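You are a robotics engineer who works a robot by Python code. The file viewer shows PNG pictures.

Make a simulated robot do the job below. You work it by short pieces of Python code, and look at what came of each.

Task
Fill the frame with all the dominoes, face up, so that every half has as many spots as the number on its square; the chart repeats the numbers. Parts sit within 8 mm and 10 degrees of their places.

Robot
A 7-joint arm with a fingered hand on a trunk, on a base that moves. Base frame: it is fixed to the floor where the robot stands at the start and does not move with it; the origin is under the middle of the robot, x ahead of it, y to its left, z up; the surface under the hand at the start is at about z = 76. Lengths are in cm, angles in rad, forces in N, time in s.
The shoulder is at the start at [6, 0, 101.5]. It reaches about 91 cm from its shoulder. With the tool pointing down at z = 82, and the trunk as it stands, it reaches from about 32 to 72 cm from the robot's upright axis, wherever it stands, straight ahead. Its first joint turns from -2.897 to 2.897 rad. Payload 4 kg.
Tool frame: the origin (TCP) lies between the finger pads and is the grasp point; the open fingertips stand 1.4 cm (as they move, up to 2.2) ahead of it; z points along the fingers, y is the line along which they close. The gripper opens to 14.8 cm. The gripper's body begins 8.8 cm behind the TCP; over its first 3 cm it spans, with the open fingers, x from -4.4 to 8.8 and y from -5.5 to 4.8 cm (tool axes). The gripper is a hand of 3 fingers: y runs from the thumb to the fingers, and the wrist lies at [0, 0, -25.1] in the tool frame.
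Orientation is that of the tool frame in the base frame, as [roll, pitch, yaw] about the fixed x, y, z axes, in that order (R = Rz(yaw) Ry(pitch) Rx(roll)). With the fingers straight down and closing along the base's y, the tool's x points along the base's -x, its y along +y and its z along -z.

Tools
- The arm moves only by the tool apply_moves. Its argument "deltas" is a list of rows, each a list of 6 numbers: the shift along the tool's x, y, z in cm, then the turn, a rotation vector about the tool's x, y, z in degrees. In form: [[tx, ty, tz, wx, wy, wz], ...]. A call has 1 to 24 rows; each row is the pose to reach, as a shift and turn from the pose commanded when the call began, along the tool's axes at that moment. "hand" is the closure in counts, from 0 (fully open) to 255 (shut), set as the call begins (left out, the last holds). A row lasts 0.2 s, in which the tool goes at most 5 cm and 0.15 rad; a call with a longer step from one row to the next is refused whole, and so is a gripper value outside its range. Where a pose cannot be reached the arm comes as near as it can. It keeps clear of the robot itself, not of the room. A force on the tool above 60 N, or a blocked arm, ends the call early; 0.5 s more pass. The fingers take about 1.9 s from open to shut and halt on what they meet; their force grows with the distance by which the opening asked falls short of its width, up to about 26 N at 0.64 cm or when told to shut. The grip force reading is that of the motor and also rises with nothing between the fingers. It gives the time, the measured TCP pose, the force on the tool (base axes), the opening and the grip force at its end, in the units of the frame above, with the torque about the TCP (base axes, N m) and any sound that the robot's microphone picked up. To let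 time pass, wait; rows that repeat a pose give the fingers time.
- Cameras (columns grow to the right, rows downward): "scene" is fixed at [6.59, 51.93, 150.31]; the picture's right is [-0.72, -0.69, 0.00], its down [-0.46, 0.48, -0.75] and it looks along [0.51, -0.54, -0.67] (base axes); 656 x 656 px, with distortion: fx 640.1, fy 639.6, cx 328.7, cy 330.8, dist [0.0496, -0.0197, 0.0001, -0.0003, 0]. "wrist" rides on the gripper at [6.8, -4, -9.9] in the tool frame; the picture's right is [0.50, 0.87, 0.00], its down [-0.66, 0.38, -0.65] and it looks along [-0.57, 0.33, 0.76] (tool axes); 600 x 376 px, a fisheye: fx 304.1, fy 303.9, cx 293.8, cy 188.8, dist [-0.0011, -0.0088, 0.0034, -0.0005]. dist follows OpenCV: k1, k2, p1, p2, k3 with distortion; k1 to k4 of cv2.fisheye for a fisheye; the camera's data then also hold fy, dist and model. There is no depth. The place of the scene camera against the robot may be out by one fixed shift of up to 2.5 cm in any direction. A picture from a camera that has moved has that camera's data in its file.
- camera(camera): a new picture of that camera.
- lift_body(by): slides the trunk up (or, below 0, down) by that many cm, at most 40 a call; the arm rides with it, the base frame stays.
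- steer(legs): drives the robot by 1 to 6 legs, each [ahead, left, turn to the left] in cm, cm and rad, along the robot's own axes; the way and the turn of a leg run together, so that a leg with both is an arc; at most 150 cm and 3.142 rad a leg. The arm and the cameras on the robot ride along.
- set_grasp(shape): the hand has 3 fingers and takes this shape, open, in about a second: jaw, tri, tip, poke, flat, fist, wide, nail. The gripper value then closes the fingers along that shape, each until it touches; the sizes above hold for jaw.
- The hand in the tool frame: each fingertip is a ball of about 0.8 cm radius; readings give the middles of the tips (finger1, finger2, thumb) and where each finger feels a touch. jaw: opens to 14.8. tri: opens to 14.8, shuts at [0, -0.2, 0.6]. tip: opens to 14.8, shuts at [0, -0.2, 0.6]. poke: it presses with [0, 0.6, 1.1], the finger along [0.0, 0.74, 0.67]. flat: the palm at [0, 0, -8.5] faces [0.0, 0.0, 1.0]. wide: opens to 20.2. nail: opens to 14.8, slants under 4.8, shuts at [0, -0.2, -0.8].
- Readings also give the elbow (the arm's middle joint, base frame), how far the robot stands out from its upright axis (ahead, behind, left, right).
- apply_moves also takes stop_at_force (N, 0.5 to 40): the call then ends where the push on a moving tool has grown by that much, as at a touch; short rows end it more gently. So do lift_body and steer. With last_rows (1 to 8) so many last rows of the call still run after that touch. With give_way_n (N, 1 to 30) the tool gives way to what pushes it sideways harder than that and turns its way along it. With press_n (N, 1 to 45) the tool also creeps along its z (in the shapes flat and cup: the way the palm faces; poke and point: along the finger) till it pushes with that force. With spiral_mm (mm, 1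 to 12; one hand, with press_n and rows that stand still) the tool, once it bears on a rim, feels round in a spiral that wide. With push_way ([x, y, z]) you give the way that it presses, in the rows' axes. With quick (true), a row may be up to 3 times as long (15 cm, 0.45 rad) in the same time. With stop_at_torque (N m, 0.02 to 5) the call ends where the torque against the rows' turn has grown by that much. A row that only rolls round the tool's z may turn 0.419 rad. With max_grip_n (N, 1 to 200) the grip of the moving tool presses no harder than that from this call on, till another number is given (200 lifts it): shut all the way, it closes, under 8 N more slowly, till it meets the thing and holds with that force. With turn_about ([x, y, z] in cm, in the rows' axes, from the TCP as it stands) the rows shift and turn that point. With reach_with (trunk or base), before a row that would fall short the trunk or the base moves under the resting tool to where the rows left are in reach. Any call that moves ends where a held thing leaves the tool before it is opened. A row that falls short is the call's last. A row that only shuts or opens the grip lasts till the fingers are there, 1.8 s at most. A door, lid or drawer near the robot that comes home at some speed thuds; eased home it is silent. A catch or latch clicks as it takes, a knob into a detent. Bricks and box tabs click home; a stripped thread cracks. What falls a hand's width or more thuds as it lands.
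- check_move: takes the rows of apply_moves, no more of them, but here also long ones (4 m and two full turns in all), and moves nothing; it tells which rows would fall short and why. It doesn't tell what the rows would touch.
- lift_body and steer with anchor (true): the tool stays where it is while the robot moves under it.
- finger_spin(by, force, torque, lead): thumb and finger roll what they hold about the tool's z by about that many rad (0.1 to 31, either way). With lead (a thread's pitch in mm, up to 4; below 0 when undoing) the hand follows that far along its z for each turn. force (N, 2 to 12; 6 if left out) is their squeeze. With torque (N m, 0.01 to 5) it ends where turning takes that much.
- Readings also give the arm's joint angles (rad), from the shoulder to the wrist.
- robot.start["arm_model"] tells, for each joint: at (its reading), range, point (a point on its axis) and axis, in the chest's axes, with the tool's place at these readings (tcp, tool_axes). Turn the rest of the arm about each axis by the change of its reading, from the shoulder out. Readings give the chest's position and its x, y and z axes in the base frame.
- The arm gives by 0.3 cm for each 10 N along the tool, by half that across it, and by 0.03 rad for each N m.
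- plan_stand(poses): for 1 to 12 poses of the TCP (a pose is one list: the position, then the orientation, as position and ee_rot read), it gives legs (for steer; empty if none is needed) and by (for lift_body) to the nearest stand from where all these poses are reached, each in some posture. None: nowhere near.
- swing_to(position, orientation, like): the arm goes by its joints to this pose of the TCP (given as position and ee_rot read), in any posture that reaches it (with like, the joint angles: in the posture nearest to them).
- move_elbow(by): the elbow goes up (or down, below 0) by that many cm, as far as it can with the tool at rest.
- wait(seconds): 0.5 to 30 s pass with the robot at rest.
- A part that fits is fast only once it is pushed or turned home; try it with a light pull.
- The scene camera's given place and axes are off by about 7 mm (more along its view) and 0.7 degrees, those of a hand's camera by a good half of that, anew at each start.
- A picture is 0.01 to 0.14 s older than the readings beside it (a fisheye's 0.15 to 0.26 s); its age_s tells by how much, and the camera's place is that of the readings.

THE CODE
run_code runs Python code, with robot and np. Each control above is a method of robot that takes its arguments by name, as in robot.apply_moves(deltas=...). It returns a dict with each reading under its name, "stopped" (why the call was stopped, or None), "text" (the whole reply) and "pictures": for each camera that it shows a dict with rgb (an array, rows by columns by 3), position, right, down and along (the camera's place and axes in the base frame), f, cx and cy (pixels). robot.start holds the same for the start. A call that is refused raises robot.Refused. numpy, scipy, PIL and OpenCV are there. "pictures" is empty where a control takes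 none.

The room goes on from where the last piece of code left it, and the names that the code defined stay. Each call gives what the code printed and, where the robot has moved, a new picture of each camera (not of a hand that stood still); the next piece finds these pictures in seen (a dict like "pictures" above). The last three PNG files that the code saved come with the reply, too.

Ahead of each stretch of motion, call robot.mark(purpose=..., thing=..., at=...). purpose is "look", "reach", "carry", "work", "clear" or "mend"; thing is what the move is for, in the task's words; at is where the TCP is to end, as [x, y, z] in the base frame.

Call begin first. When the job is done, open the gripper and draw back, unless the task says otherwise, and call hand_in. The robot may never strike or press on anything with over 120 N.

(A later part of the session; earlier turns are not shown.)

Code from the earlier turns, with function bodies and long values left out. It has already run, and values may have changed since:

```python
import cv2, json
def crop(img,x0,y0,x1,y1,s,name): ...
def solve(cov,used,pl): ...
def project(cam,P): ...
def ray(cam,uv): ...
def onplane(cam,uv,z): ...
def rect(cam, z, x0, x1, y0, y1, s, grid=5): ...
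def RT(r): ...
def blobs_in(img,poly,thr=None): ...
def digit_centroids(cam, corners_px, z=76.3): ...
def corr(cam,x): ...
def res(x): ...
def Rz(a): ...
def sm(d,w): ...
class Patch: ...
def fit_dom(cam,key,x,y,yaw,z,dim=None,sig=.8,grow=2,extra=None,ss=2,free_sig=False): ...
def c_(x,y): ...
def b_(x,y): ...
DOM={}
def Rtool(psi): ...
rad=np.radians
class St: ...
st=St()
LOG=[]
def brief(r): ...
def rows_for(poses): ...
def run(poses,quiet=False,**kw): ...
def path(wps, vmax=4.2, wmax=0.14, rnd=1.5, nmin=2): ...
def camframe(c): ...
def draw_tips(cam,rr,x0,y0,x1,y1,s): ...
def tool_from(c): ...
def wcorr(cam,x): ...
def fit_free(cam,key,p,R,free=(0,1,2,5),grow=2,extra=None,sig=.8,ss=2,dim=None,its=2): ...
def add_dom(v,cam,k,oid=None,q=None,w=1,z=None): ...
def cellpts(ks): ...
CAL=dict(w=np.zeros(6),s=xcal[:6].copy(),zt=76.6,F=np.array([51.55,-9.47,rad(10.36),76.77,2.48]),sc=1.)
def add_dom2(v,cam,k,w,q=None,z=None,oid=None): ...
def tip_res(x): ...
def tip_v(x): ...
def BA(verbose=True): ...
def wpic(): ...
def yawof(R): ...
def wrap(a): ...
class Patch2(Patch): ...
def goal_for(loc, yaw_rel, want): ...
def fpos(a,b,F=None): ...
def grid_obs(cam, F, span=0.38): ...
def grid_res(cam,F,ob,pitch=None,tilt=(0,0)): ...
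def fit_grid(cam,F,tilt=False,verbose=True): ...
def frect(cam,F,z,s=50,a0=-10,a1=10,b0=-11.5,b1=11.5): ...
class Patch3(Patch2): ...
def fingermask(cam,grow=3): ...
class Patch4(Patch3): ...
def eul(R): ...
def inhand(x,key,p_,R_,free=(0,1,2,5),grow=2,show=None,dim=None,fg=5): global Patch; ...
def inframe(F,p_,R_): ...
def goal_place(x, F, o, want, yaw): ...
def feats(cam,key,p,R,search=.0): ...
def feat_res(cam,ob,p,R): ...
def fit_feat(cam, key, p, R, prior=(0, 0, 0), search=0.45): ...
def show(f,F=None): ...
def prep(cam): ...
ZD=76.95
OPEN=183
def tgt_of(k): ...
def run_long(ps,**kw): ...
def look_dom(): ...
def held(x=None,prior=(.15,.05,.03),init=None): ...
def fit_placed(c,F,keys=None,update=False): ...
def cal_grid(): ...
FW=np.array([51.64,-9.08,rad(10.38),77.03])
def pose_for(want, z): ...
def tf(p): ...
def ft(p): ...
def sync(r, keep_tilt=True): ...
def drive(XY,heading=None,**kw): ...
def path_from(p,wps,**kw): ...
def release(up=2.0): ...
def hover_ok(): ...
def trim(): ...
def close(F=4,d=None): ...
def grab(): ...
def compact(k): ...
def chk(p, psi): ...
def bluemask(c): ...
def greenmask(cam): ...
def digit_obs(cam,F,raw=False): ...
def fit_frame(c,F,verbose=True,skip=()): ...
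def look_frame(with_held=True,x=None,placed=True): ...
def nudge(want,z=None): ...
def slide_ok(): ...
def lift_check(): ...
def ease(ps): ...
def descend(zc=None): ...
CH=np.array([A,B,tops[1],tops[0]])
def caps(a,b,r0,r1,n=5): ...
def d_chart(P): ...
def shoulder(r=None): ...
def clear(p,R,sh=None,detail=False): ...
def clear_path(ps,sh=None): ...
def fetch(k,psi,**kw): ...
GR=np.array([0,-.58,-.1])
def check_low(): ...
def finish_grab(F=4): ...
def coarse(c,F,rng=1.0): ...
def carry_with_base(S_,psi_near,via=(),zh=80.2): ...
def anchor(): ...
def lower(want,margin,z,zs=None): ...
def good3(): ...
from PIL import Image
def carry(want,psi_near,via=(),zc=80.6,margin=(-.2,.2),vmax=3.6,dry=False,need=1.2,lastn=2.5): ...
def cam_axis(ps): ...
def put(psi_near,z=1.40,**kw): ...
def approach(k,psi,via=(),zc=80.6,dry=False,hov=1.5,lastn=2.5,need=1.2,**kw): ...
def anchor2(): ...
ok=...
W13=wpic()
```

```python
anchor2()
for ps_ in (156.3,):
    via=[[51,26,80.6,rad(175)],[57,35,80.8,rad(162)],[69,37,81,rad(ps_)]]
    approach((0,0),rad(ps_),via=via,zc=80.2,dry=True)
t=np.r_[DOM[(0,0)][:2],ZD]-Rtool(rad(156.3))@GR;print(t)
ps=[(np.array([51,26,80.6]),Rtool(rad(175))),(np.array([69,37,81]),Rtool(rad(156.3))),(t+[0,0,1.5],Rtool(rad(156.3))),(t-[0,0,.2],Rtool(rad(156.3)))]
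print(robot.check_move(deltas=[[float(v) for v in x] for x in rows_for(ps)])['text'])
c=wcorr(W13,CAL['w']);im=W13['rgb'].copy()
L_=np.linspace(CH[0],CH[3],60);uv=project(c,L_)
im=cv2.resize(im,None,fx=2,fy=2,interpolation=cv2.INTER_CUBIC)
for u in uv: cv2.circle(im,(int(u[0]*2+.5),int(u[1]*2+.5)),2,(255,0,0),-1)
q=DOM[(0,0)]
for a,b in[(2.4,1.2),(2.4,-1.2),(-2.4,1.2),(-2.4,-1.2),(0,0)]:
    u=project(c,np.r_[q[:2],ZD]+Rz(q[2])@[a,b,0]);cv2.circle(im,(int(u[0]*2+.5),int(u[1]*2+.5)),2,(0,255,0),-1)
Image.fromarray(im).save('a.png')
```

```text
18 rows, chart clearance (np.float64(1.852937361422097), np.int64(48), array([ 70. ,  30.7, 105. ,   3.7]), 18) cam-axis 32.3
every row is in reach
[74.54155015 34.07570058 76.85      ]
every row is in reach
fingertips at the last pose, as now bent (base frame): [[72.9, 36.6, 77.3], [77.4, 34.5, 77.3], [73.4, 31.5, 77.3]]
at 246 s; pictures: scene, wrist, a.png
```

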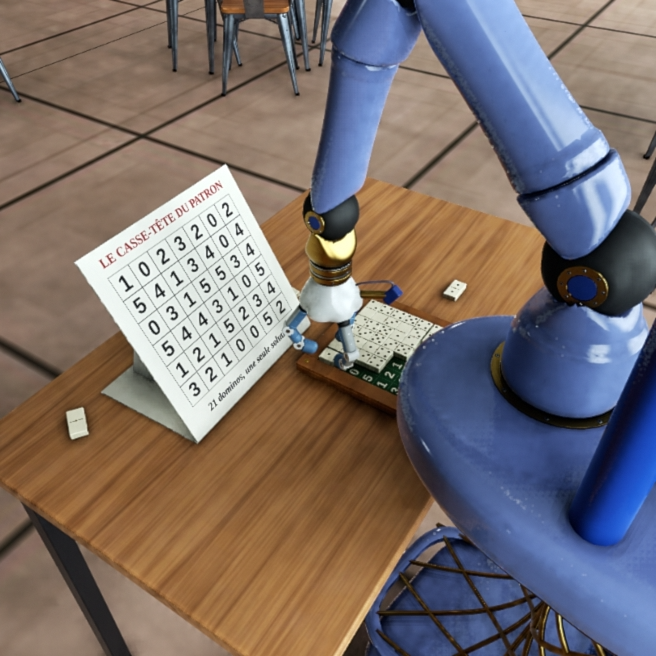

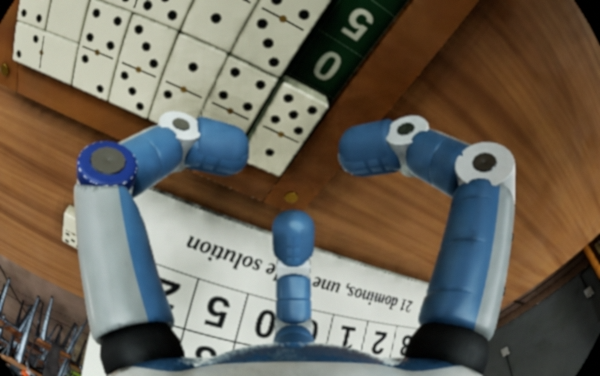

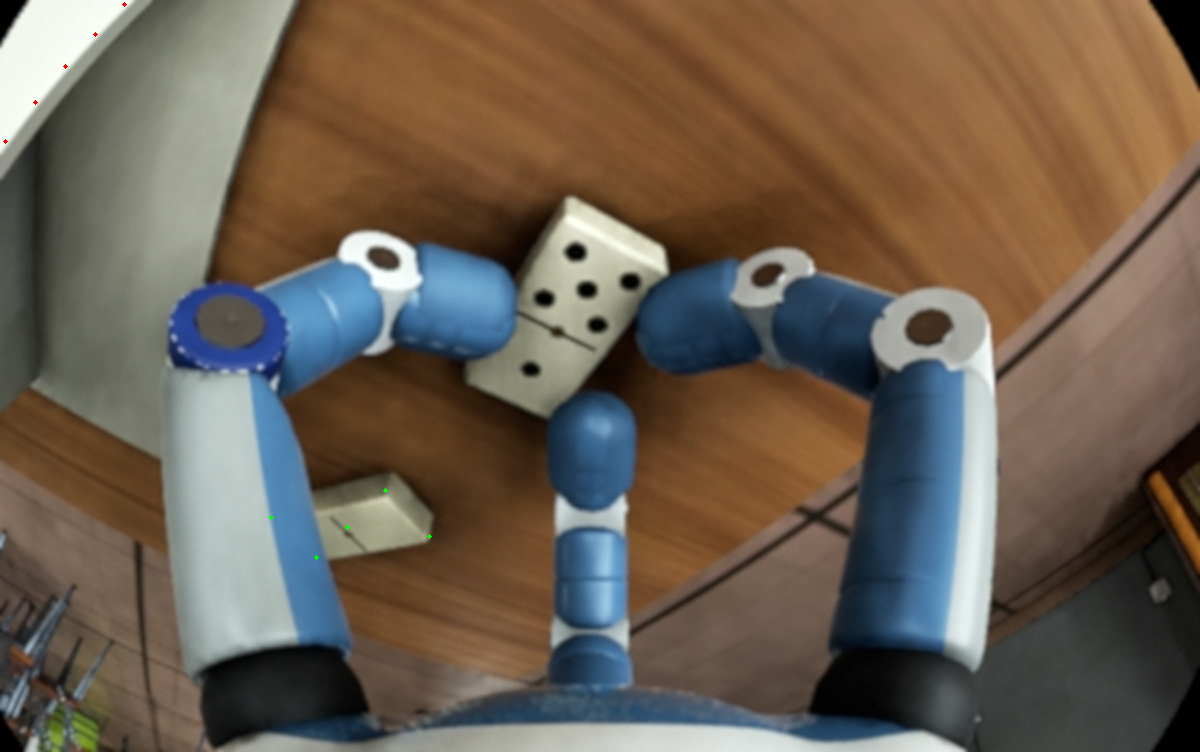

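```python
print(robot.start['arm_model'])
for l in LOG[-60:]:
    p=np.array(l['position']);sh=shoulder(l);d=np.linalg.norm((p-sh)[:2])
    if d>55: print(l['time_s'],p,'reach %.1f'%d,l['joint angles'],l['elbow'],l['chest position'])
for ex in(0,.3,.6,1,1.5,2.5):
    tt=t+ex*np.array([.8,.6,0])
    ps=[(np.array([51,26,80.6]),Rtool(rad(175))),(np.array([69,37,81]),Rtool(rad(156.3))),(tt+[0,0,1.5],Rtool(rad(156.3))),(tt-[0,0,.2],Rtool(rad(156.3)))]
    print(ex,robot.check_move(deltas=[[float(v) for v in x] for x in rows_for(ps)])['text'][:200])
```

```text
{'at': [0.26808, -0.01274, -0.40701, 1.95023, -0.00559, 1.20288, -2.24397], 'range': [[-2.86234, 2.86234], [-1.46608, 2.05949], [-2.56563, 2.56563], [0.03491, 2.56563], [-2.86234, 2.86234], [-2.00713, 2.00713], [-3.00197, 3.00197]], 'point': [[6.0, 0.0, -16.17], [6.0, 0.0, 0.02], [5.88, 0.03, 10.12], [8.44, -2.17, 33.72], [17.0, -9.03, 33.4], [33.05, -21.82, 25.5], [33.05, -21.82, 18.5]], 'axis': [[0.0, 0.0, -1.0], [0.2649, 0.9643, 0.0], [-0.0122, 0.0033, 0.9999], [0.6249, 0.7807, 0.005], [0.7296, -0.5817, -0.3596], [0.6234, 0.7819, -0.0001], [0.0, -0.0002, -1.0]], 'slides': [False, False, False, False, False, False, False], 'tcp': [33.05, -21.82, 0.43], 'tool_axes': [[-1.0, -0.0001, 0.0], [-0.0001, 1.0, -0.0002], [0.0, -0.0002, -1.0]]}
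144.4 [86.39 -7.23 78.3 ] reach 63.7 [-0.33, 1.367, -0.405, 0.728, 0.449, 1.11, 0.258] [56.35, -10.14, 115.1] [17.93, -19.64, 111.39]
145.5 [86.45 -7.04 76.75] reach 63.8 [-0.325, 1.405, -0.401, 0.698, 0.452, 1.1, 0.278] [56.32, -9.9, 113.8] [17.93, -19.64, 111.39]
147.0 [86.32 -7.16 76.78] reach 63.6 [-0.326, 1.398, -0.4, 0.712, 0.452, 1.093, 0.274] [56.4, -9.93, 113.83] [17.92, -19.65, 111.39]
149.0 [85.88 -6.95 76.79] reach 63.2 [-0.34, 1.374, -0.396, 0.768, 0.454, 1.065, 0.267] [55.95, -9.46, 114.96] [17.94, -19.64, 111.39]
150.5 [85.75 -6.97 76.89] reach 63.1 [-0.344, 1.37, -0.407, 0.775, 0.464, 1.065, 0.335] [56.08, -9.59, 114.74] [17.92, -19.64, 111.39]
177.1 [ 76.28 -39.11  78.05] reach 63.9 [0.358, 1.428, -0.661, 0.691, 0.714, 1.18, 0.421] [53.22, -18.79, 113.29] [16.3, -5.02, 111.29]
178.1 [ 76.16 -39.3   76.65] reach 63.9 [0.374, 1.464, -0.654, 0.653, 0.714, 1.173, 0.421] [52.74, -19.06, 111.79] [16.29, -5.01, 111.29]
179.6 [ 76.19 -39.13  76.76] reach 63.8 [0.37, 1.461, -0.653, 0.66, 0.714, 1.169, 0.419] [52.87, -19.19, 111.92] [16.28, -5.0, 111.29]
235.8 [63.69 33.65 78.04] reach 56.7 [-0.78, 1.087, -0.066, 1.276, 0.094, 0.787, -1.155] [44.43, 17.11, 123.93] [16.28, -5.1, 111.21]
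237.1 [63.84 33.78 76.94] reach 56.9 [-0.794, 1.117, -0.091, 1.26, 0.129, 0.775, -1.176] [44.93, 17.6, 122.85] [16.28, -5.1, 111.24]
238.6 [63.9  33.77 76.86] reach 57.0 [-0.798, 1.121, -0.091, 1.258, 0.127, 0.775, -1.173] [44.71, 17.71, 122.9] [16.27, -5.12, 111.24]
0 every row is in reach
fingertips at the last pose, as now bent (base frame): [[72.9, 36.6, 77.3], [77.4, 34.5, 77.3], [73.4, 31.5, 77.3]]
0.3 every row is in reach
fingertips at the last pose, as now bent (base frame): [[73.1, 36.8, 77.3], [77.6, 34.7, 77.3], [73.6, 31.7, 77.3]]
0.6 every row is in reach
fingertips at the last pose, as now bent (base frame): [[73.3, 36.9, 77.3], [77.9, 34.8, 77.3], [73.9, 31.9, 77.3]]
1 would fall short: row 3, 4 (row 3: the arm is stretched; short by 0.9 cm and 0.0 rad; the last pose is in reach with the trunk moved by -10.0 cm; with reach_with the robot looks for a place from which
1.5 would fall short: row 3, 4 (row 3: the arm is stretched; short by 1.6 cm and 0.0 rad; no clear posture reaches the last pose from here; it does with the base 10.0 cm ahead and 0.0 to the left; it does
2.5 would fall short: row 3, 4 (row 3: the arm is stretched; short by 3.0 cm and 0.0 rad; no clear posture reaches the last pose from here; it does with the base 10.0 cm ahead and 0.0 to the left; it does
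at 246 s; pictures: scene, wrist
```

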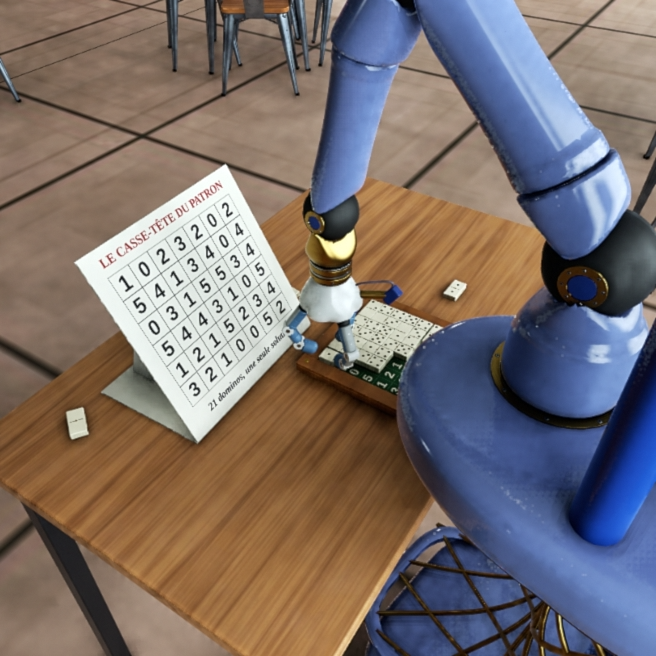

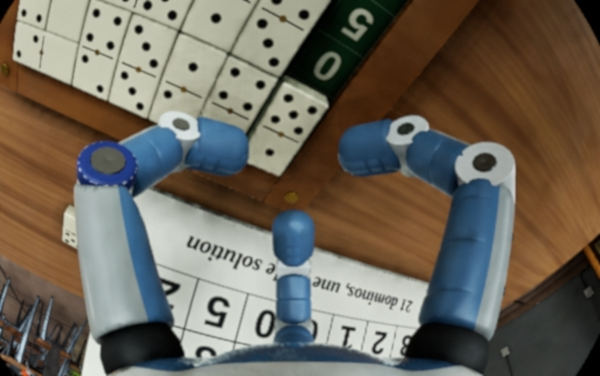

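```python
GR0=GR.copy();GR=np.array([-.3,-.58,-.10])
via=[[51,26,80.6,rad(175)],[57,35,80.8,rad(162)],[68.5,37,81,rad(156.3)]]
f=approach((0,0),rad(156.3),via=via,zc=80.0,hand=OPEN);print(st.last['joint angles'],st.last['elbow'],st.last['chest position'],st.p)
s_=robot.camera(camera='scene')['pictures']['scene'];crop(s_['rgb'],0,200,260,480,4,'b.png')
inhand(st.x,(0,0),st.f['p'],st.f['R'],fg=3,show='c.png');
```

```text
18 rows, chart clearance (np.float64(2.1131977372888175), np.int64(48), array([ 69.7,  30.8, 105.1,   3.7]), 18) cam-axis 32.3
every row is in reach
t 250.2 p [74.34, 34.39, 78.13] psi 156.30 tilt [-0.48  0.05] F [-0.4, 0.5, -0.6] w 4.11 0.0 stop None
feat [74.472 33.659 76.958] [ -0.     0.   156.14] n=1+8 rms 0.001 sd [0.17 0.02 0.25 0.   0.   0.54]
edge [74.501 33.656 76.92 ] [ -0.     0.   156.11] 9.5
in tool [-0.396 -0.606  1.214] rel yaw -0.2 cam tool-cmd [ 0.12  0.18 -0.21] z cmd of top 77.14
[-0.703, 1.482, -0.279, 0.456, 0.302, 1.23, -0.581] [48.75, 16.3, 111.02] [16.3, -5.05, 111.3] [74.26685137 34.19628491 78.35      ]
at 250 s; pictures: scene, wrist, a.png, b.png, c.png
```

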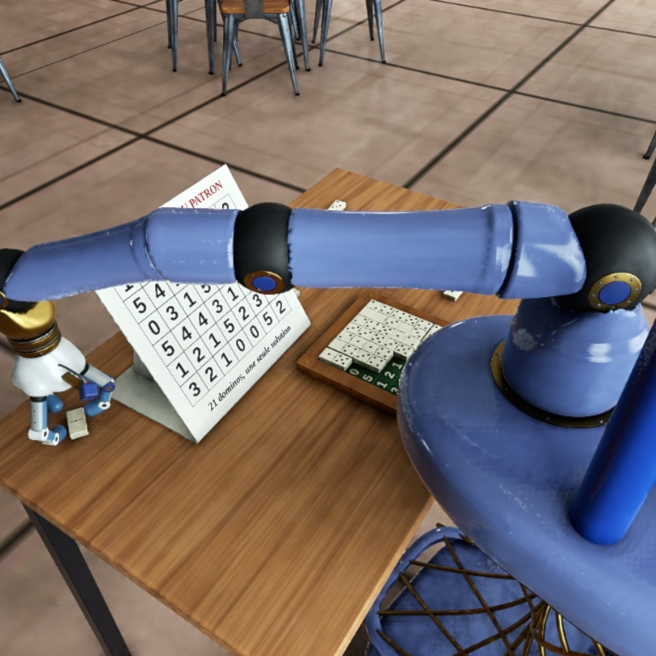

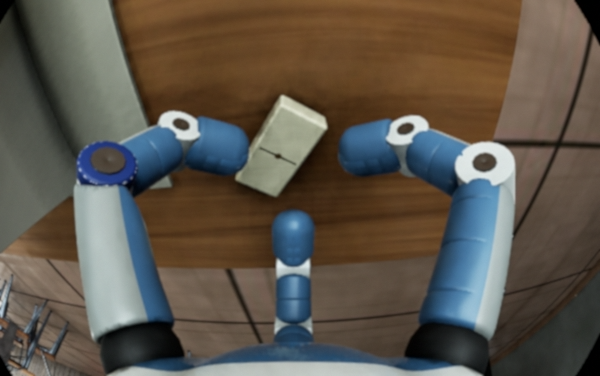

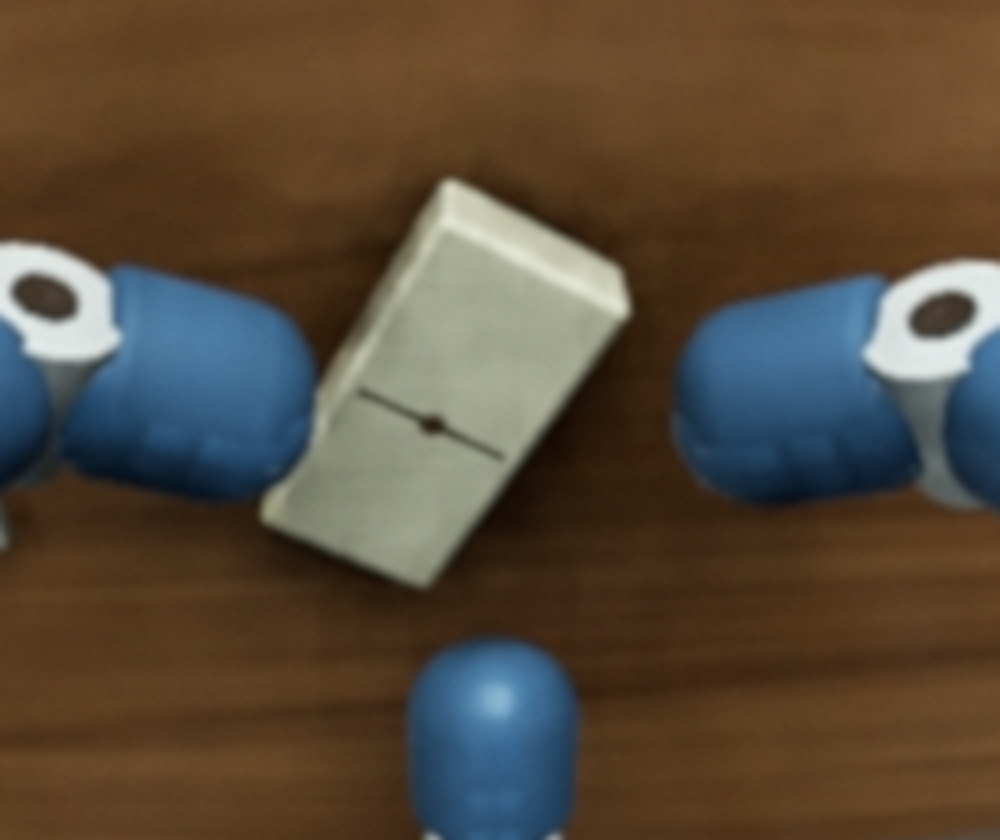

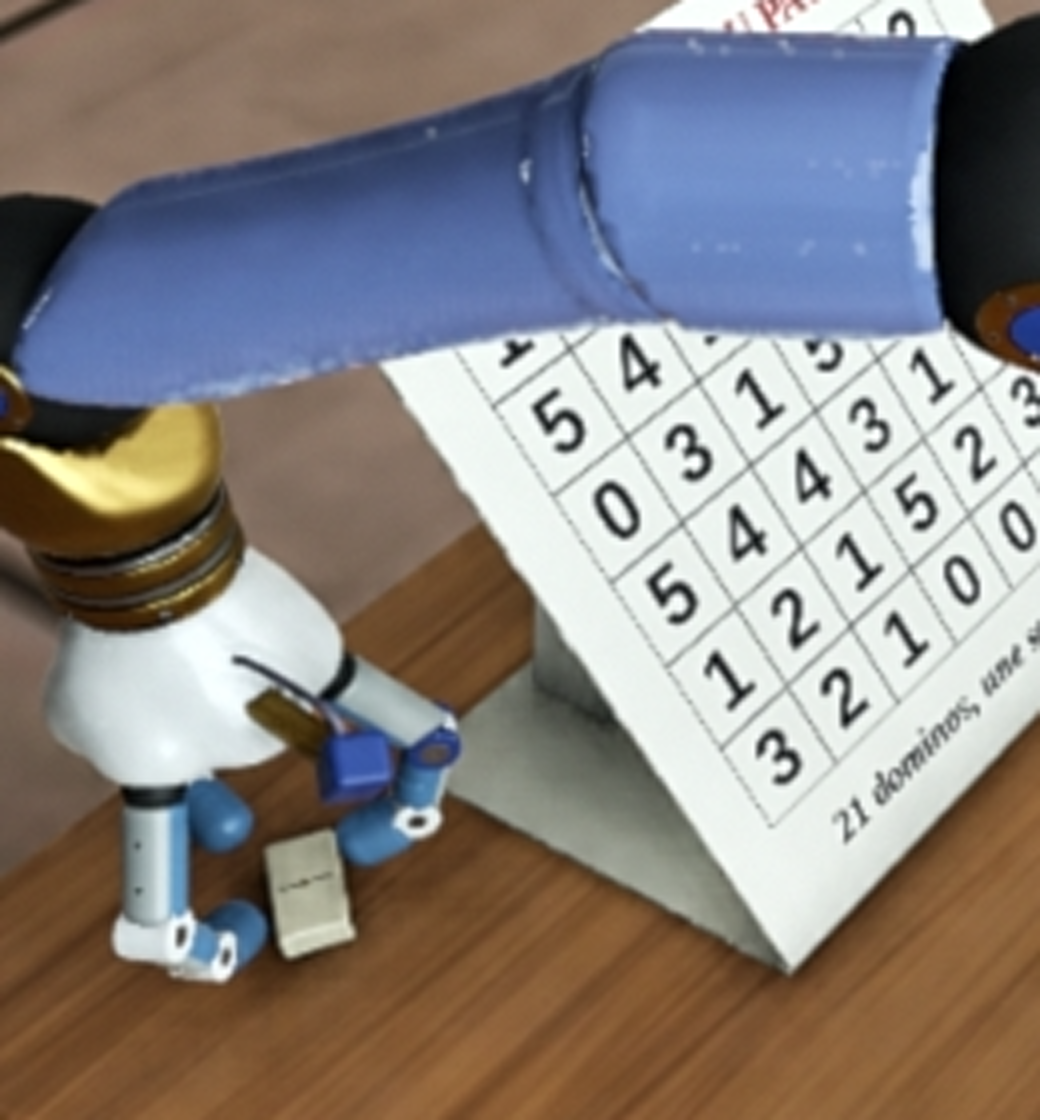

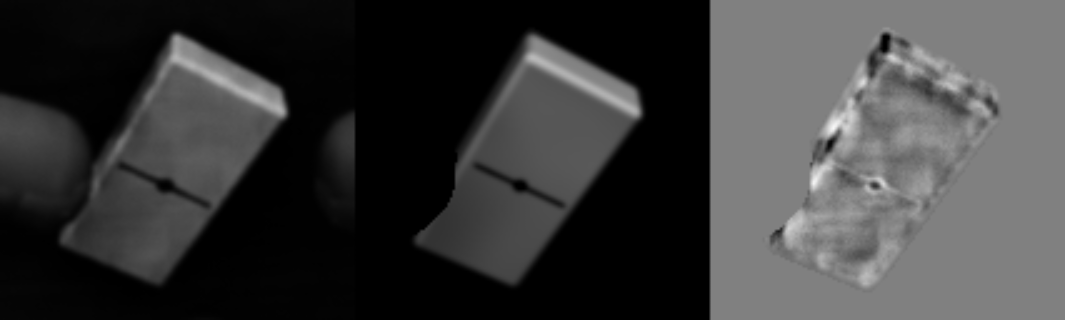

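```python
descend();loc=check_low();brief(st.last);print(st.last['joint angles'],st.p,clear(st.p,st.R))
x=wpic();o=inhand(x,(0,0),st.f['p'],st.f['R'],fg=3,show='c.png');print(o[0],o[2],eul(o[1]),o[3])
```

```text
step [ 0.08 -0.06 -1.33] -0.2
low: in tool [-0.175 -0.498 -0.015] edge [-0.178 -0.505 -0.015] rel -0.1 cmd z 77.02
t 251.2 p [74.39, 34.33, 76.86] psi 156.30 tilt [-0.48  0.05] F [0.5, -0.6, 0.6] w 4.11 0.0 stop None
[-0.696, 1.517, -0.278, 0.421, 0.3, 1.229, -0.579] [74.34642276 34.13371228 77.01595959] 1.467448601374549
[74.32839348 33.57643688 76.9403116 ] [-0.18187308 -0.50322112 -0.00952344] [ -0.     0.   156.26] 9.651387550322653
at 251 s; pictures: scene, wrist, c.png
```

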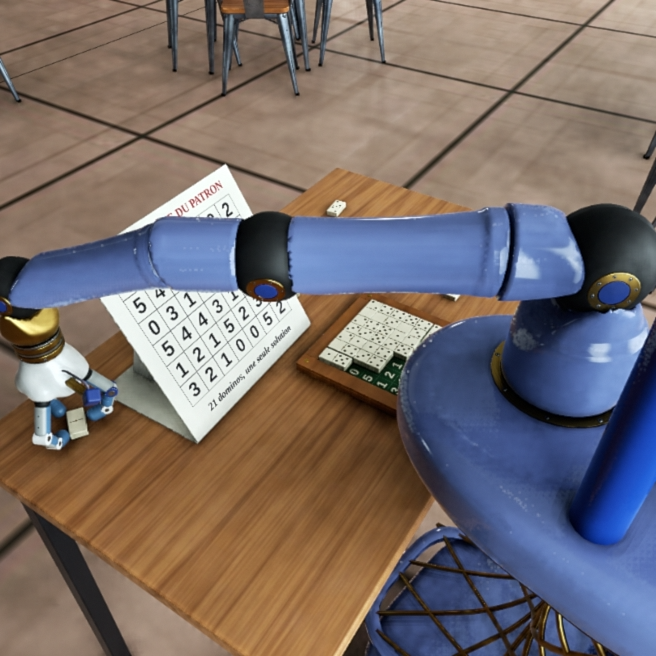

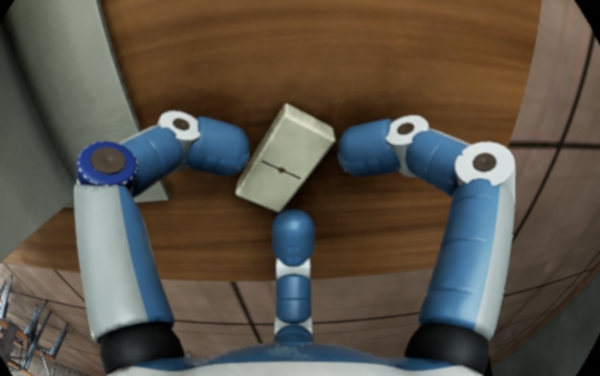

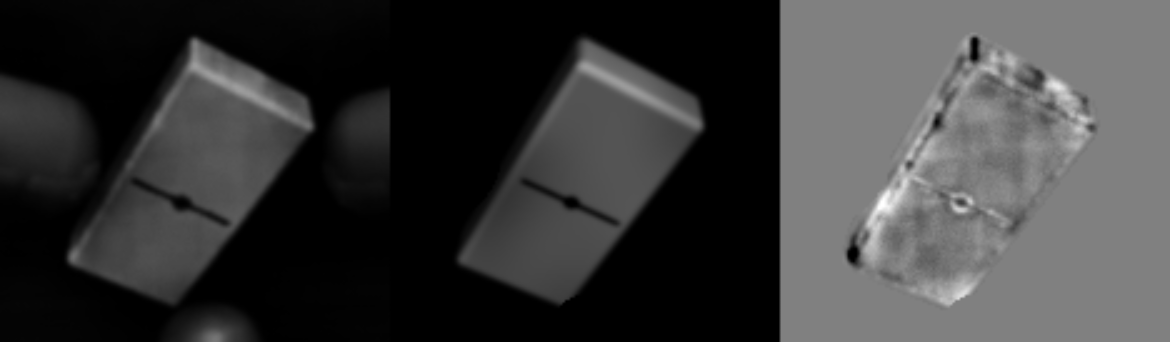

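```python
GR=np.array([-.18,-.58,-.10])
ok=finish_grab();GR=GR0.copy();print(ok,good3())
x=wpic();Rm,p=tool_from(x);o=inhand(x,(0,0),p+Rm@st.hl,Rm@st.hR,fg=3,show='c.png');print(o[0],o[2],eul(o[1]),o[3])
```

```text
t 252.7 p [74.37, 34.38, 76.87] psi 156.30 tilt [-0.53 -0.06] F [0.3, -0.3, 2.3] w 2.79 4.0 stop None
[[1.55, 1.06, -0.88], [-1.62, 1.04, -0.72], [0.03, -2.5, -0.73]] [[1.31, 0.33, -0.18], [-1.38, 0.43, -0.11], [-0.1, -1.98, -0.23]]
closed [-0.248 -0.696 -0.086] [-0.22  0.44 -2.32]
True True
[74.32336459 33.51674324 76.99708552] [-0.22402034 -0.72144392 -0.12320811] [ -0.     0.   154.82] 14.542627849076109
at 253 s; pictures: scene, wrist, a.png, c.png
```

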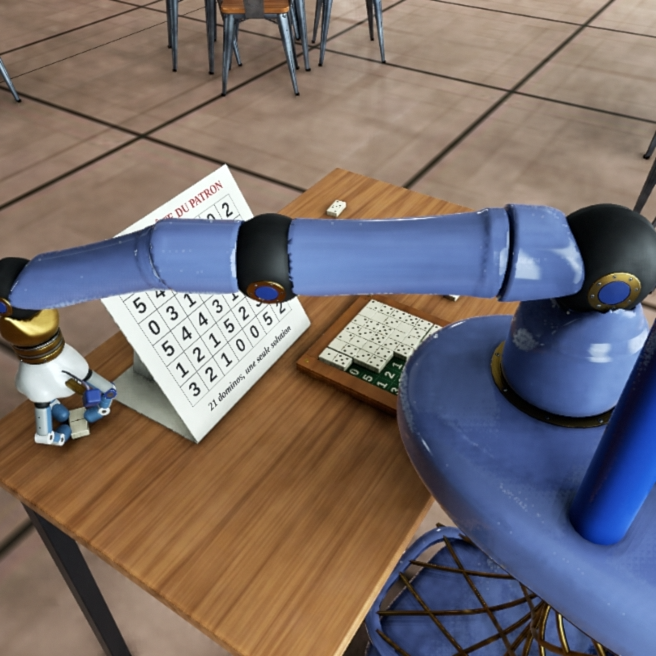

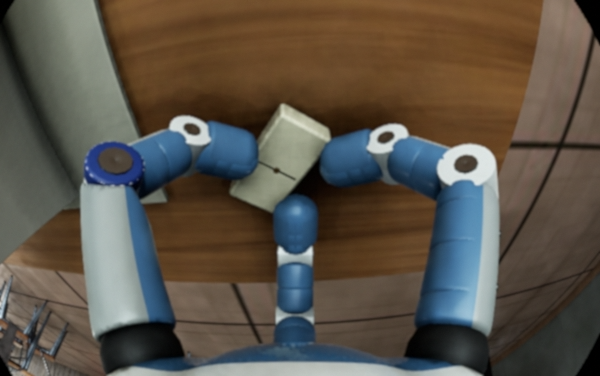

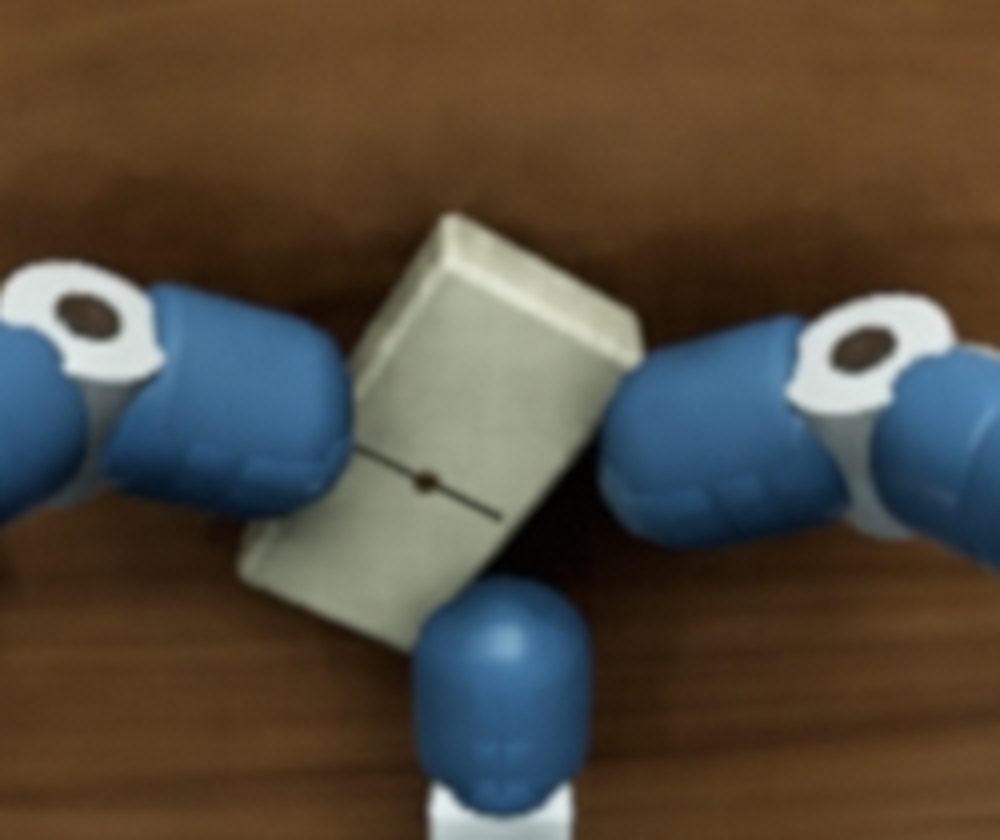

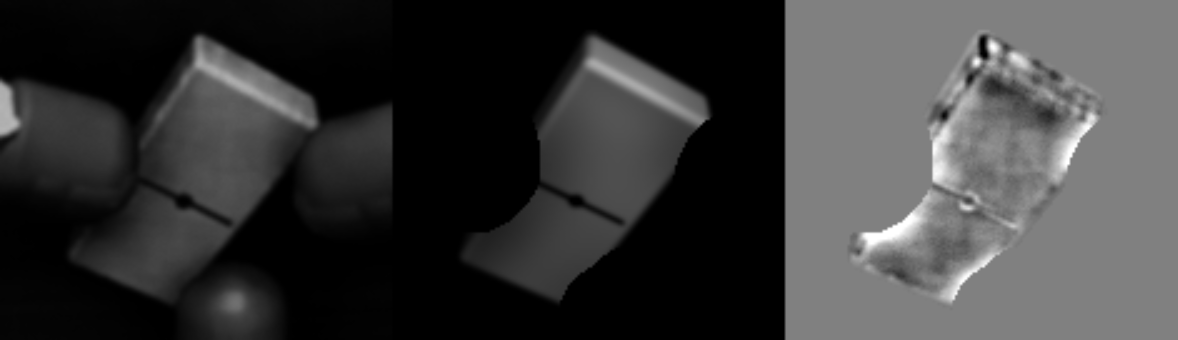

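```python
print(tgt_of((0,0)))
WANT=[-6.0,-1.50,np.pi/2];MG=[0,.3]
st.hl=o[2].copy()
print(lift_check())
x=wpic();Rm,p=tool_from(x)
o=inhand(x,(0,0),p+Rm@st.hl,Rm@st.hR,free=(0,1,2,3,4,5),fg=4,show='c.png');print(o[2].round(3),eul(Rtool(0)@Rm.T@o[1]),o[3])
```

```text
[-6.2        -1.24       -1.57079633]
t 253.9 p [74.32, 34.31, 77.84] psi 156.30 tilt [-0.48  0.05] F [-0.7, -0.2, 0.1] w 2.65 4.5 stop None
[[1.54, 1.01, -0.91], [-1.57, 1.04, -0.95], [0.03, -2.5, -0.73]] [[1.38, 0.42, -0.02], [-1.39, 0.33, -0.12], [-0.07, -2.06, -0.09]]
held: in tool [-0.155 -0.828 -0.114] rel [-0.25  0.44 -2.54] n=1+6 rms 0.001 sd [0.05 0.01 0.06 2.22 1.15 1.64]
True
[-0.18  -0.826 -0.079] [-3.37 -0.08 -0.29] 14.55679655486391
at 254 s; pictures: scene, wrist, a.png, c.png
```

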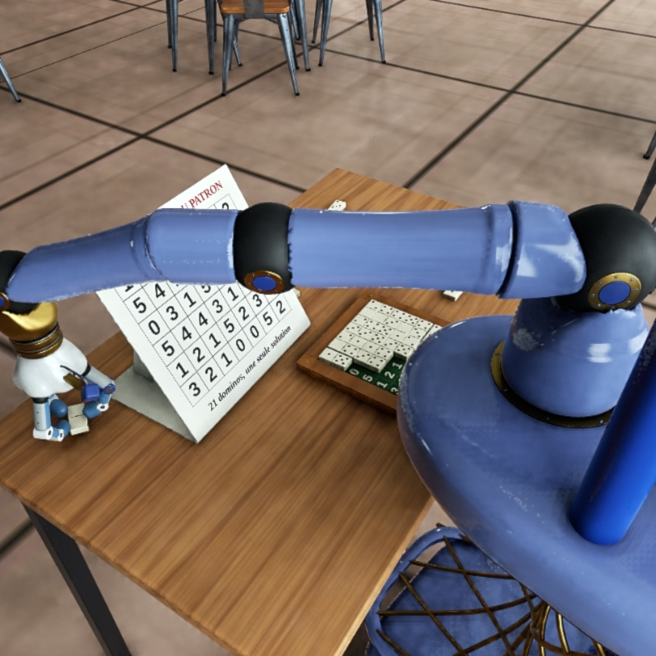

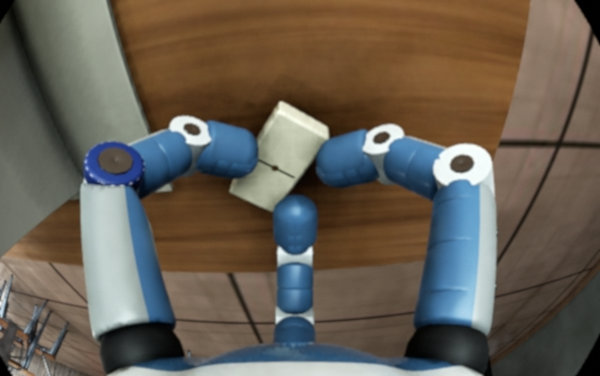

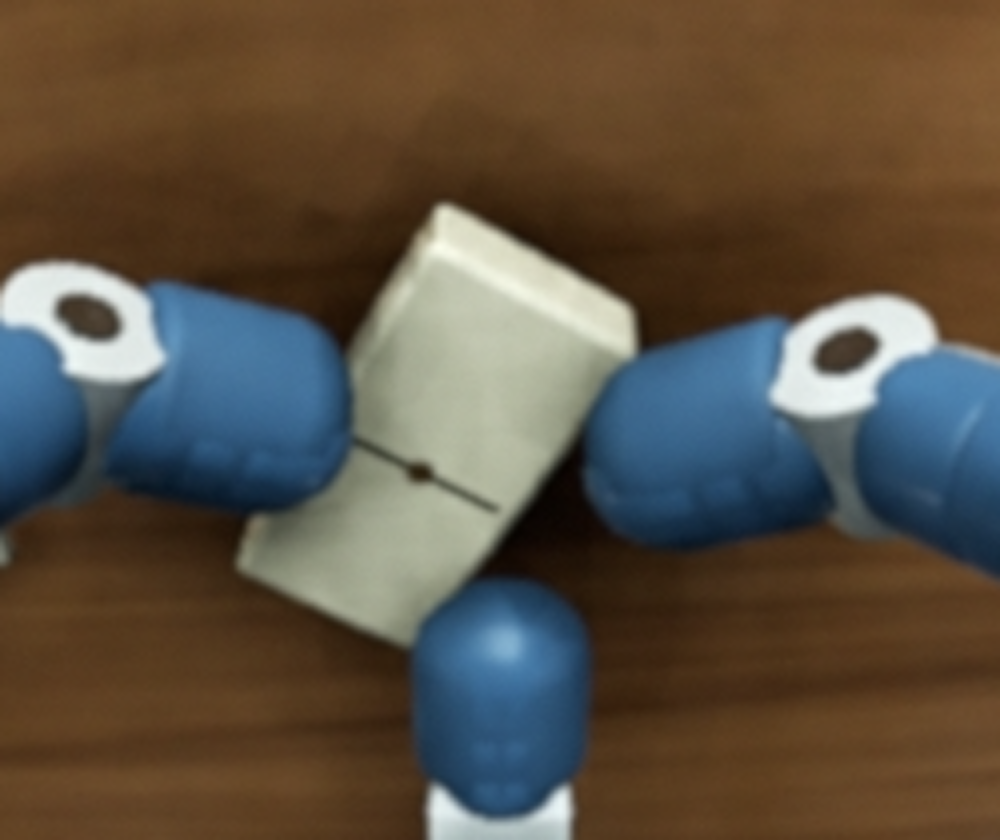

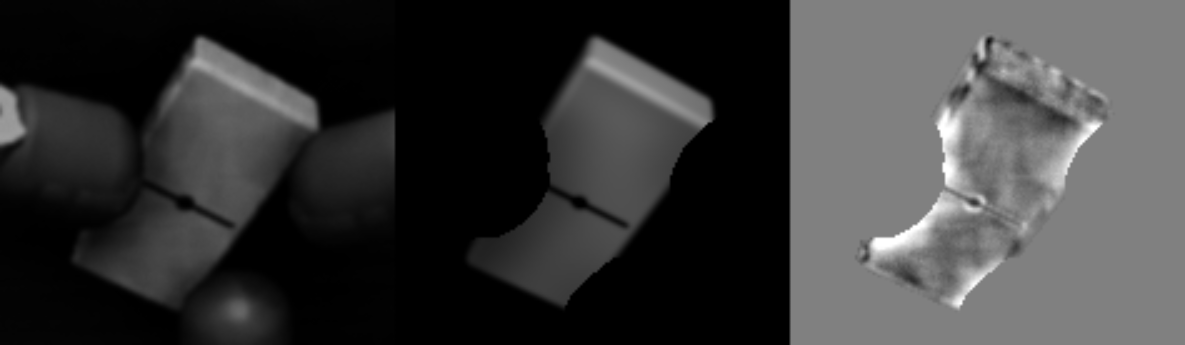

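```python
st.hl=o[2].copy();st.hR=Rm.T@o[1]
print(ft([19.5,-31]),shoulder())
via=[[70,36.6,80.6,rad(152)],[58,35.5,80.6,rad(138)],[50,27,80.6,rad(122)]]
t_=np.r_[fpos(-6,-1.2,FW),80.2]-Rtool(rad(100.5))@st.hl*[1,1,0];sh_=ft([19.5,-31])-shoulder()[:2]
ps=path([[*st.p[:2],79.6,st.psi]]+via+[[*(t_[:2]-sh_),80.2,rad(100.5)]],vmax=3.6,wmax=.145,rnd=1.0);print(t_,sh_,clear_path(ps),cam_axis(ps))
ck=robot.check_move(deltas=[[float(v) for v in x] for x in rows_for(ps[-24:])])['text'];print(ck)
if clear_path(ps)[0]>1.4 and 'fall short' not in ck: print(carry_with_base([19.5,-31],rad(100),via=via))
```

```text
[ 24.77573718 -26.97059226] [ 22.3     -5.016  111.2994]
[ 46.70481401 -10.9398095   80.2       ] [  2.47573718 -21.95459226] (np.float64(2.0745763154891965), np.int64(48), array([ 69.8,  30.8, 105.1,   3.7]), 1) 31.66072454310745
every row is in reach
fingertips at the last pose, as now bent (base frame): [[45.0, 12.9, 81.1], [45.6, 9.7, 81.1], [41.8, 10.6, 81.1]]
17 (np.float64(1.8440405779479883), np.int64(48), array([ 69.8,  30.8, 104.7,   3.7]), 1) shift [  2.47573718 -21.95459226]
t 257.7 p [44.44, 11.18, 80.33] psi 100.78 tilt [-0.7  0.1] F [-1.1, -0.1, -0.8] w 2.66 4.6 stop None
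[[1.54, 1.01, -0.91], [-1.57, 1.04, -0.95], [0.03, -2.5, -0.73]] [[1.38, 0.39, -0.03], [-1.41, 0.35, -0.08], [-0.16, -1.98, -0.04]]
time_s: 259.6
position: [46.95, -10.78, 80.17]
ee_rot: [-3.137, -0.005, 1.759]
contact_force: [-0.1, 0.8, -1.1]
torque: [0.02, -0.01, -0.01]
grip_width: 2.66
grasp_force: 4.5
shape: nail
fingertips: [[1.54, 1.01, -0.91], [-1.57, 1.04, -0.95], [0.03, -2.5, -0.73]]
touch: [[1.41, 0.34, -0.08], [-1.35, 0.3, -0.13], [-0.14, -1.94, -0.05]]
joint angles: [-0.716, 0.588, -0.103, 2.487, 0.731, 0.098, -0.284]
elbow: [41.18, -12.79, 137.37]
trunk travel left (down, up): [-54.7, 4.3]
robot x, y, heading: [18.71, -27.03, 0.003]
stands out: [33.7, 34.3, 32.4, 32.1]
chest position: [18.72, -27.06, 111.18]
chest axes: [[1.0, 0.004, -0.0003], [-0.004, 1.0, 0.0001], [0.0003, -0.0001, 1.0]]
coarse [ 0.02 -0.16] 47.4 6.9
frame [51.71  -9.244 77.028] yaw 10.32 lines 76 digits 4 pips 52 med 0.27
held: in tool [-0.138 -0.817 -0.115] rel [-3.52  0.   -0.57] n=1+6 rms 0.001 sd [0.03 0.03 0.05 1.69 0.86 1.34]
held in frame [-5.69  -0.866  3.328] [-3.19 -0.34 89.84] mid [-5.66  -0.863]
   (0, 2) [ 6.21 -6.26] yaw -91.1 moved [-0.03  0.01] -1.2 n=3+8 rms 0.014
   (4, 4) [ 2.6  -7.46] yaw 179.9 moved [-0.04  0.02] -0.1 n=9+8 rms 0.021
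   (0, 3) [ 2.61 -5.08] yaw 179.7 moved [-0.03 -0.  ] -0.3 n=4+8 rms 0.004
   (2, 4) [ 5.02 -2.67] yaw -179.8 moved [-0.02  0.  ] 0.2 n=6+8 rms 0.002
   (3, 3) [ 5.02 -0.28] yaw -0.1 moved [-0.02 -0.  ] -0.1 n=2+2 rms 0.002
   (5, 5) [ 1.42 -1.47] yaw -90.2 moved [-0.02  0.01] -0.2 n=8+8 rms 0.003
   (4, 5) [-2.19 -7.45] yaw 0.1 moved [-0.03  0.03] 0.1 n=3+2 rms 0.006
   (0, 1) [-0.97 -3.88] yaw 91.1 moved [-0.01 -0.  ] 1.1 n=2+4 rms 0.001
   (2, 5) [-6.03 -6.24] yaw 89.5 moved [-0.02  0.02] -0.1 n=5+8 rms 0.005
   (0, 4) [5.05 4.52] yaw -179.8 moved [0.01 0.01] 0.2 n=2+4 rms 0.001
   (3, 4) [0.2  4.52] yaw 179.9 moved [-0.03  0.  ] -0.1 n=8+8 rms 0.003
   (1, 5) [5.01 7.18] yaw -178.7 moved [0.01 0.02] 0.2 n=7+8 rms 0.003
True
at 260 s; pictures: scene, wrist, a.png
```

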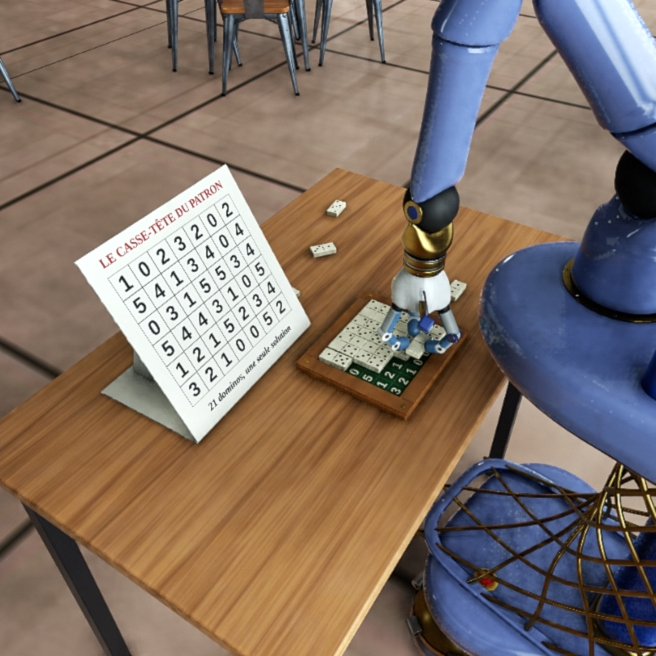

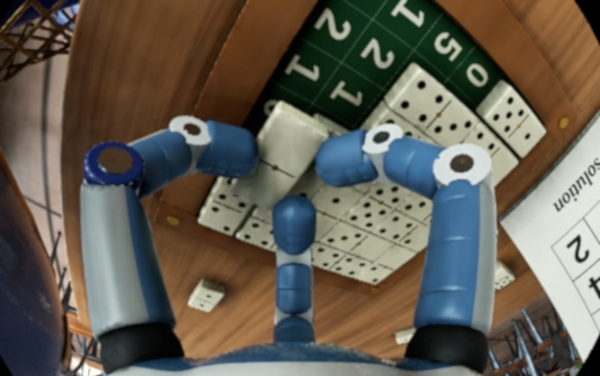

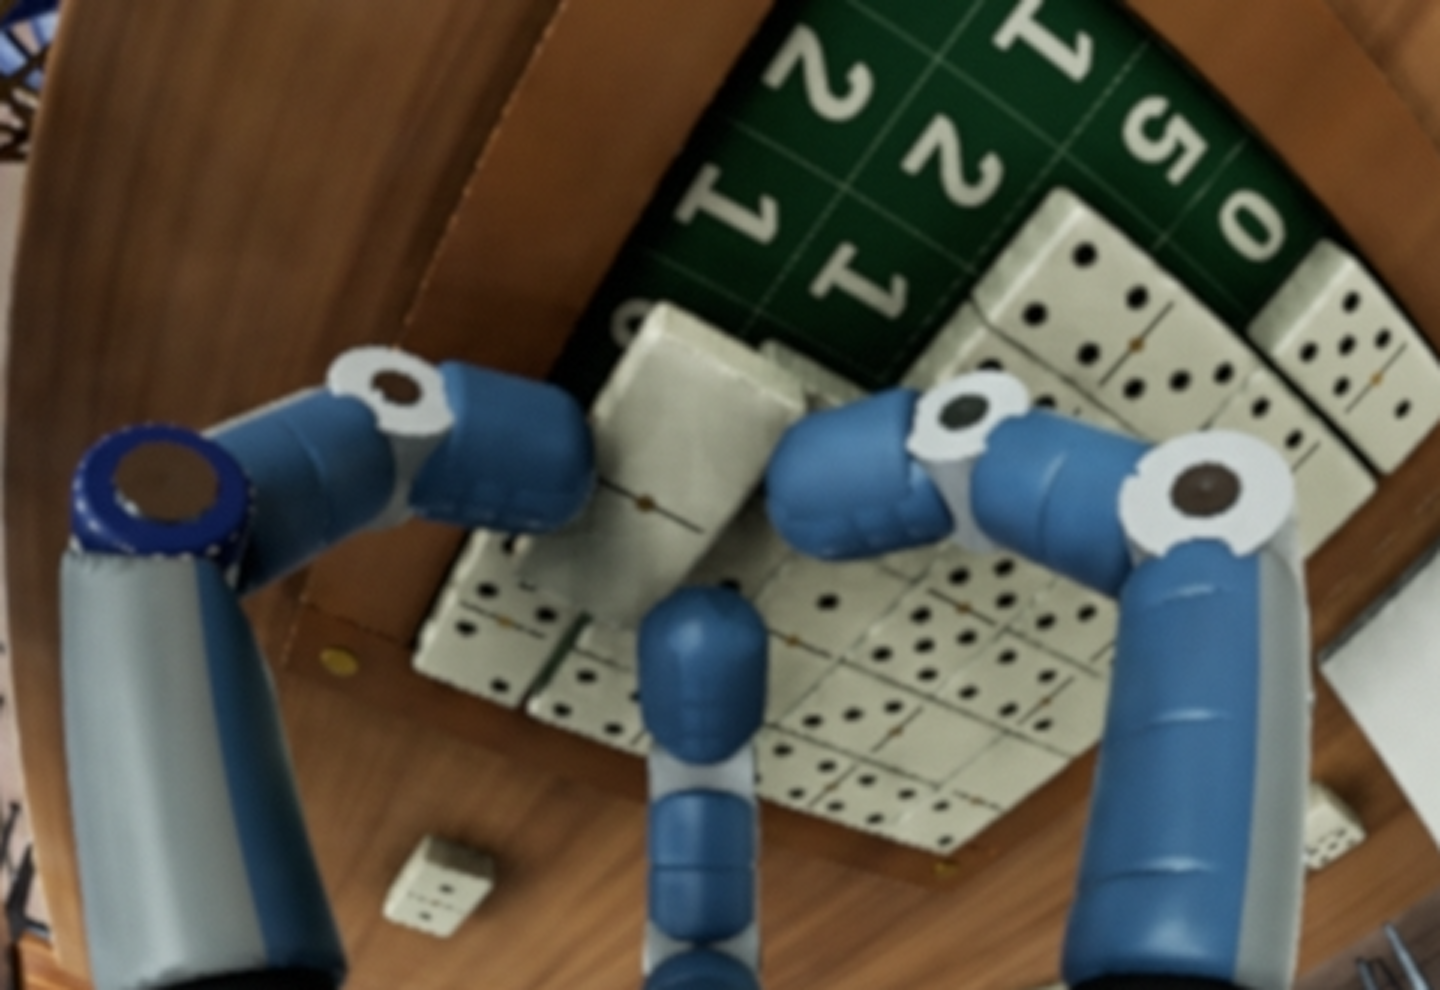

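```python
nudge([-6.0,-1.2,np.pi/2],2.4)
mid=(st.pf-st.Rf[:,2]*.55)[:2]
if abs(mid-[-6,-1.2]).max()<.3:
    lower(WANT,MG,1.40,1.45);print(slide_ok())
```

```text
nudge [-0.28 -0.39 -0.93]
t 260.5 p [46.63, -11.15, 79.18] psi 100.84 tilt [-0.49  0.26] F [-0.1, 1.3, 0.5] w 2.66 4.7 stop None
frame [51.476 -9.194 77.112] yaw 10.46 lines 74 digits 4 pips 54 med 0.28
held: in tool [-0.136 -0.823 -0.115] rel [-3.51  0.   -0.79] n=1+6 rms 0.001 sd [0.03 0.03 0.05 1.69 0.86 1.34]
held in frame [-6.083 -1.178  2.374] [-3.06 -0.28 89.61] mid [-6.053 -1.175]
step [ 0.05 -0.01 -0.92] [ 0.05 -0.3  -0.05] 0.4
t 262.0 p [46.66, -11.36, 78.42] psi 101.24 tilt [-0.38  0.27] F [-0.2, 2.2, -0.6] w 2.69 3.6 stop None
[[1.54, 1.01, -0.91], [-1.57, 1.04, -0.95], [0.03, -2.5, -0.73]] [[1.41, 0.35, -0.02], [-1.38, 0.32, -0.07], [-0.1, -2.1, 0.04]]
frame [51.595 -9.185 77.086] yaw 10.35 lines 70 digits 3 pips 53 med 0.31
held: in tool [-0.097 -0.829 -0.115] rel [-3.45  0.01 -0.05] n=1+6 rms 0.001 sd [0.03 0.03 0.05 1.69 0.86 1.35]
held in frame [-5.929 -1.419  1.365] [-3.08 -0.34 90.86] mid [-5.9   -1.415]
True
at 262 s; pictures: scene, wrist, a.png
```

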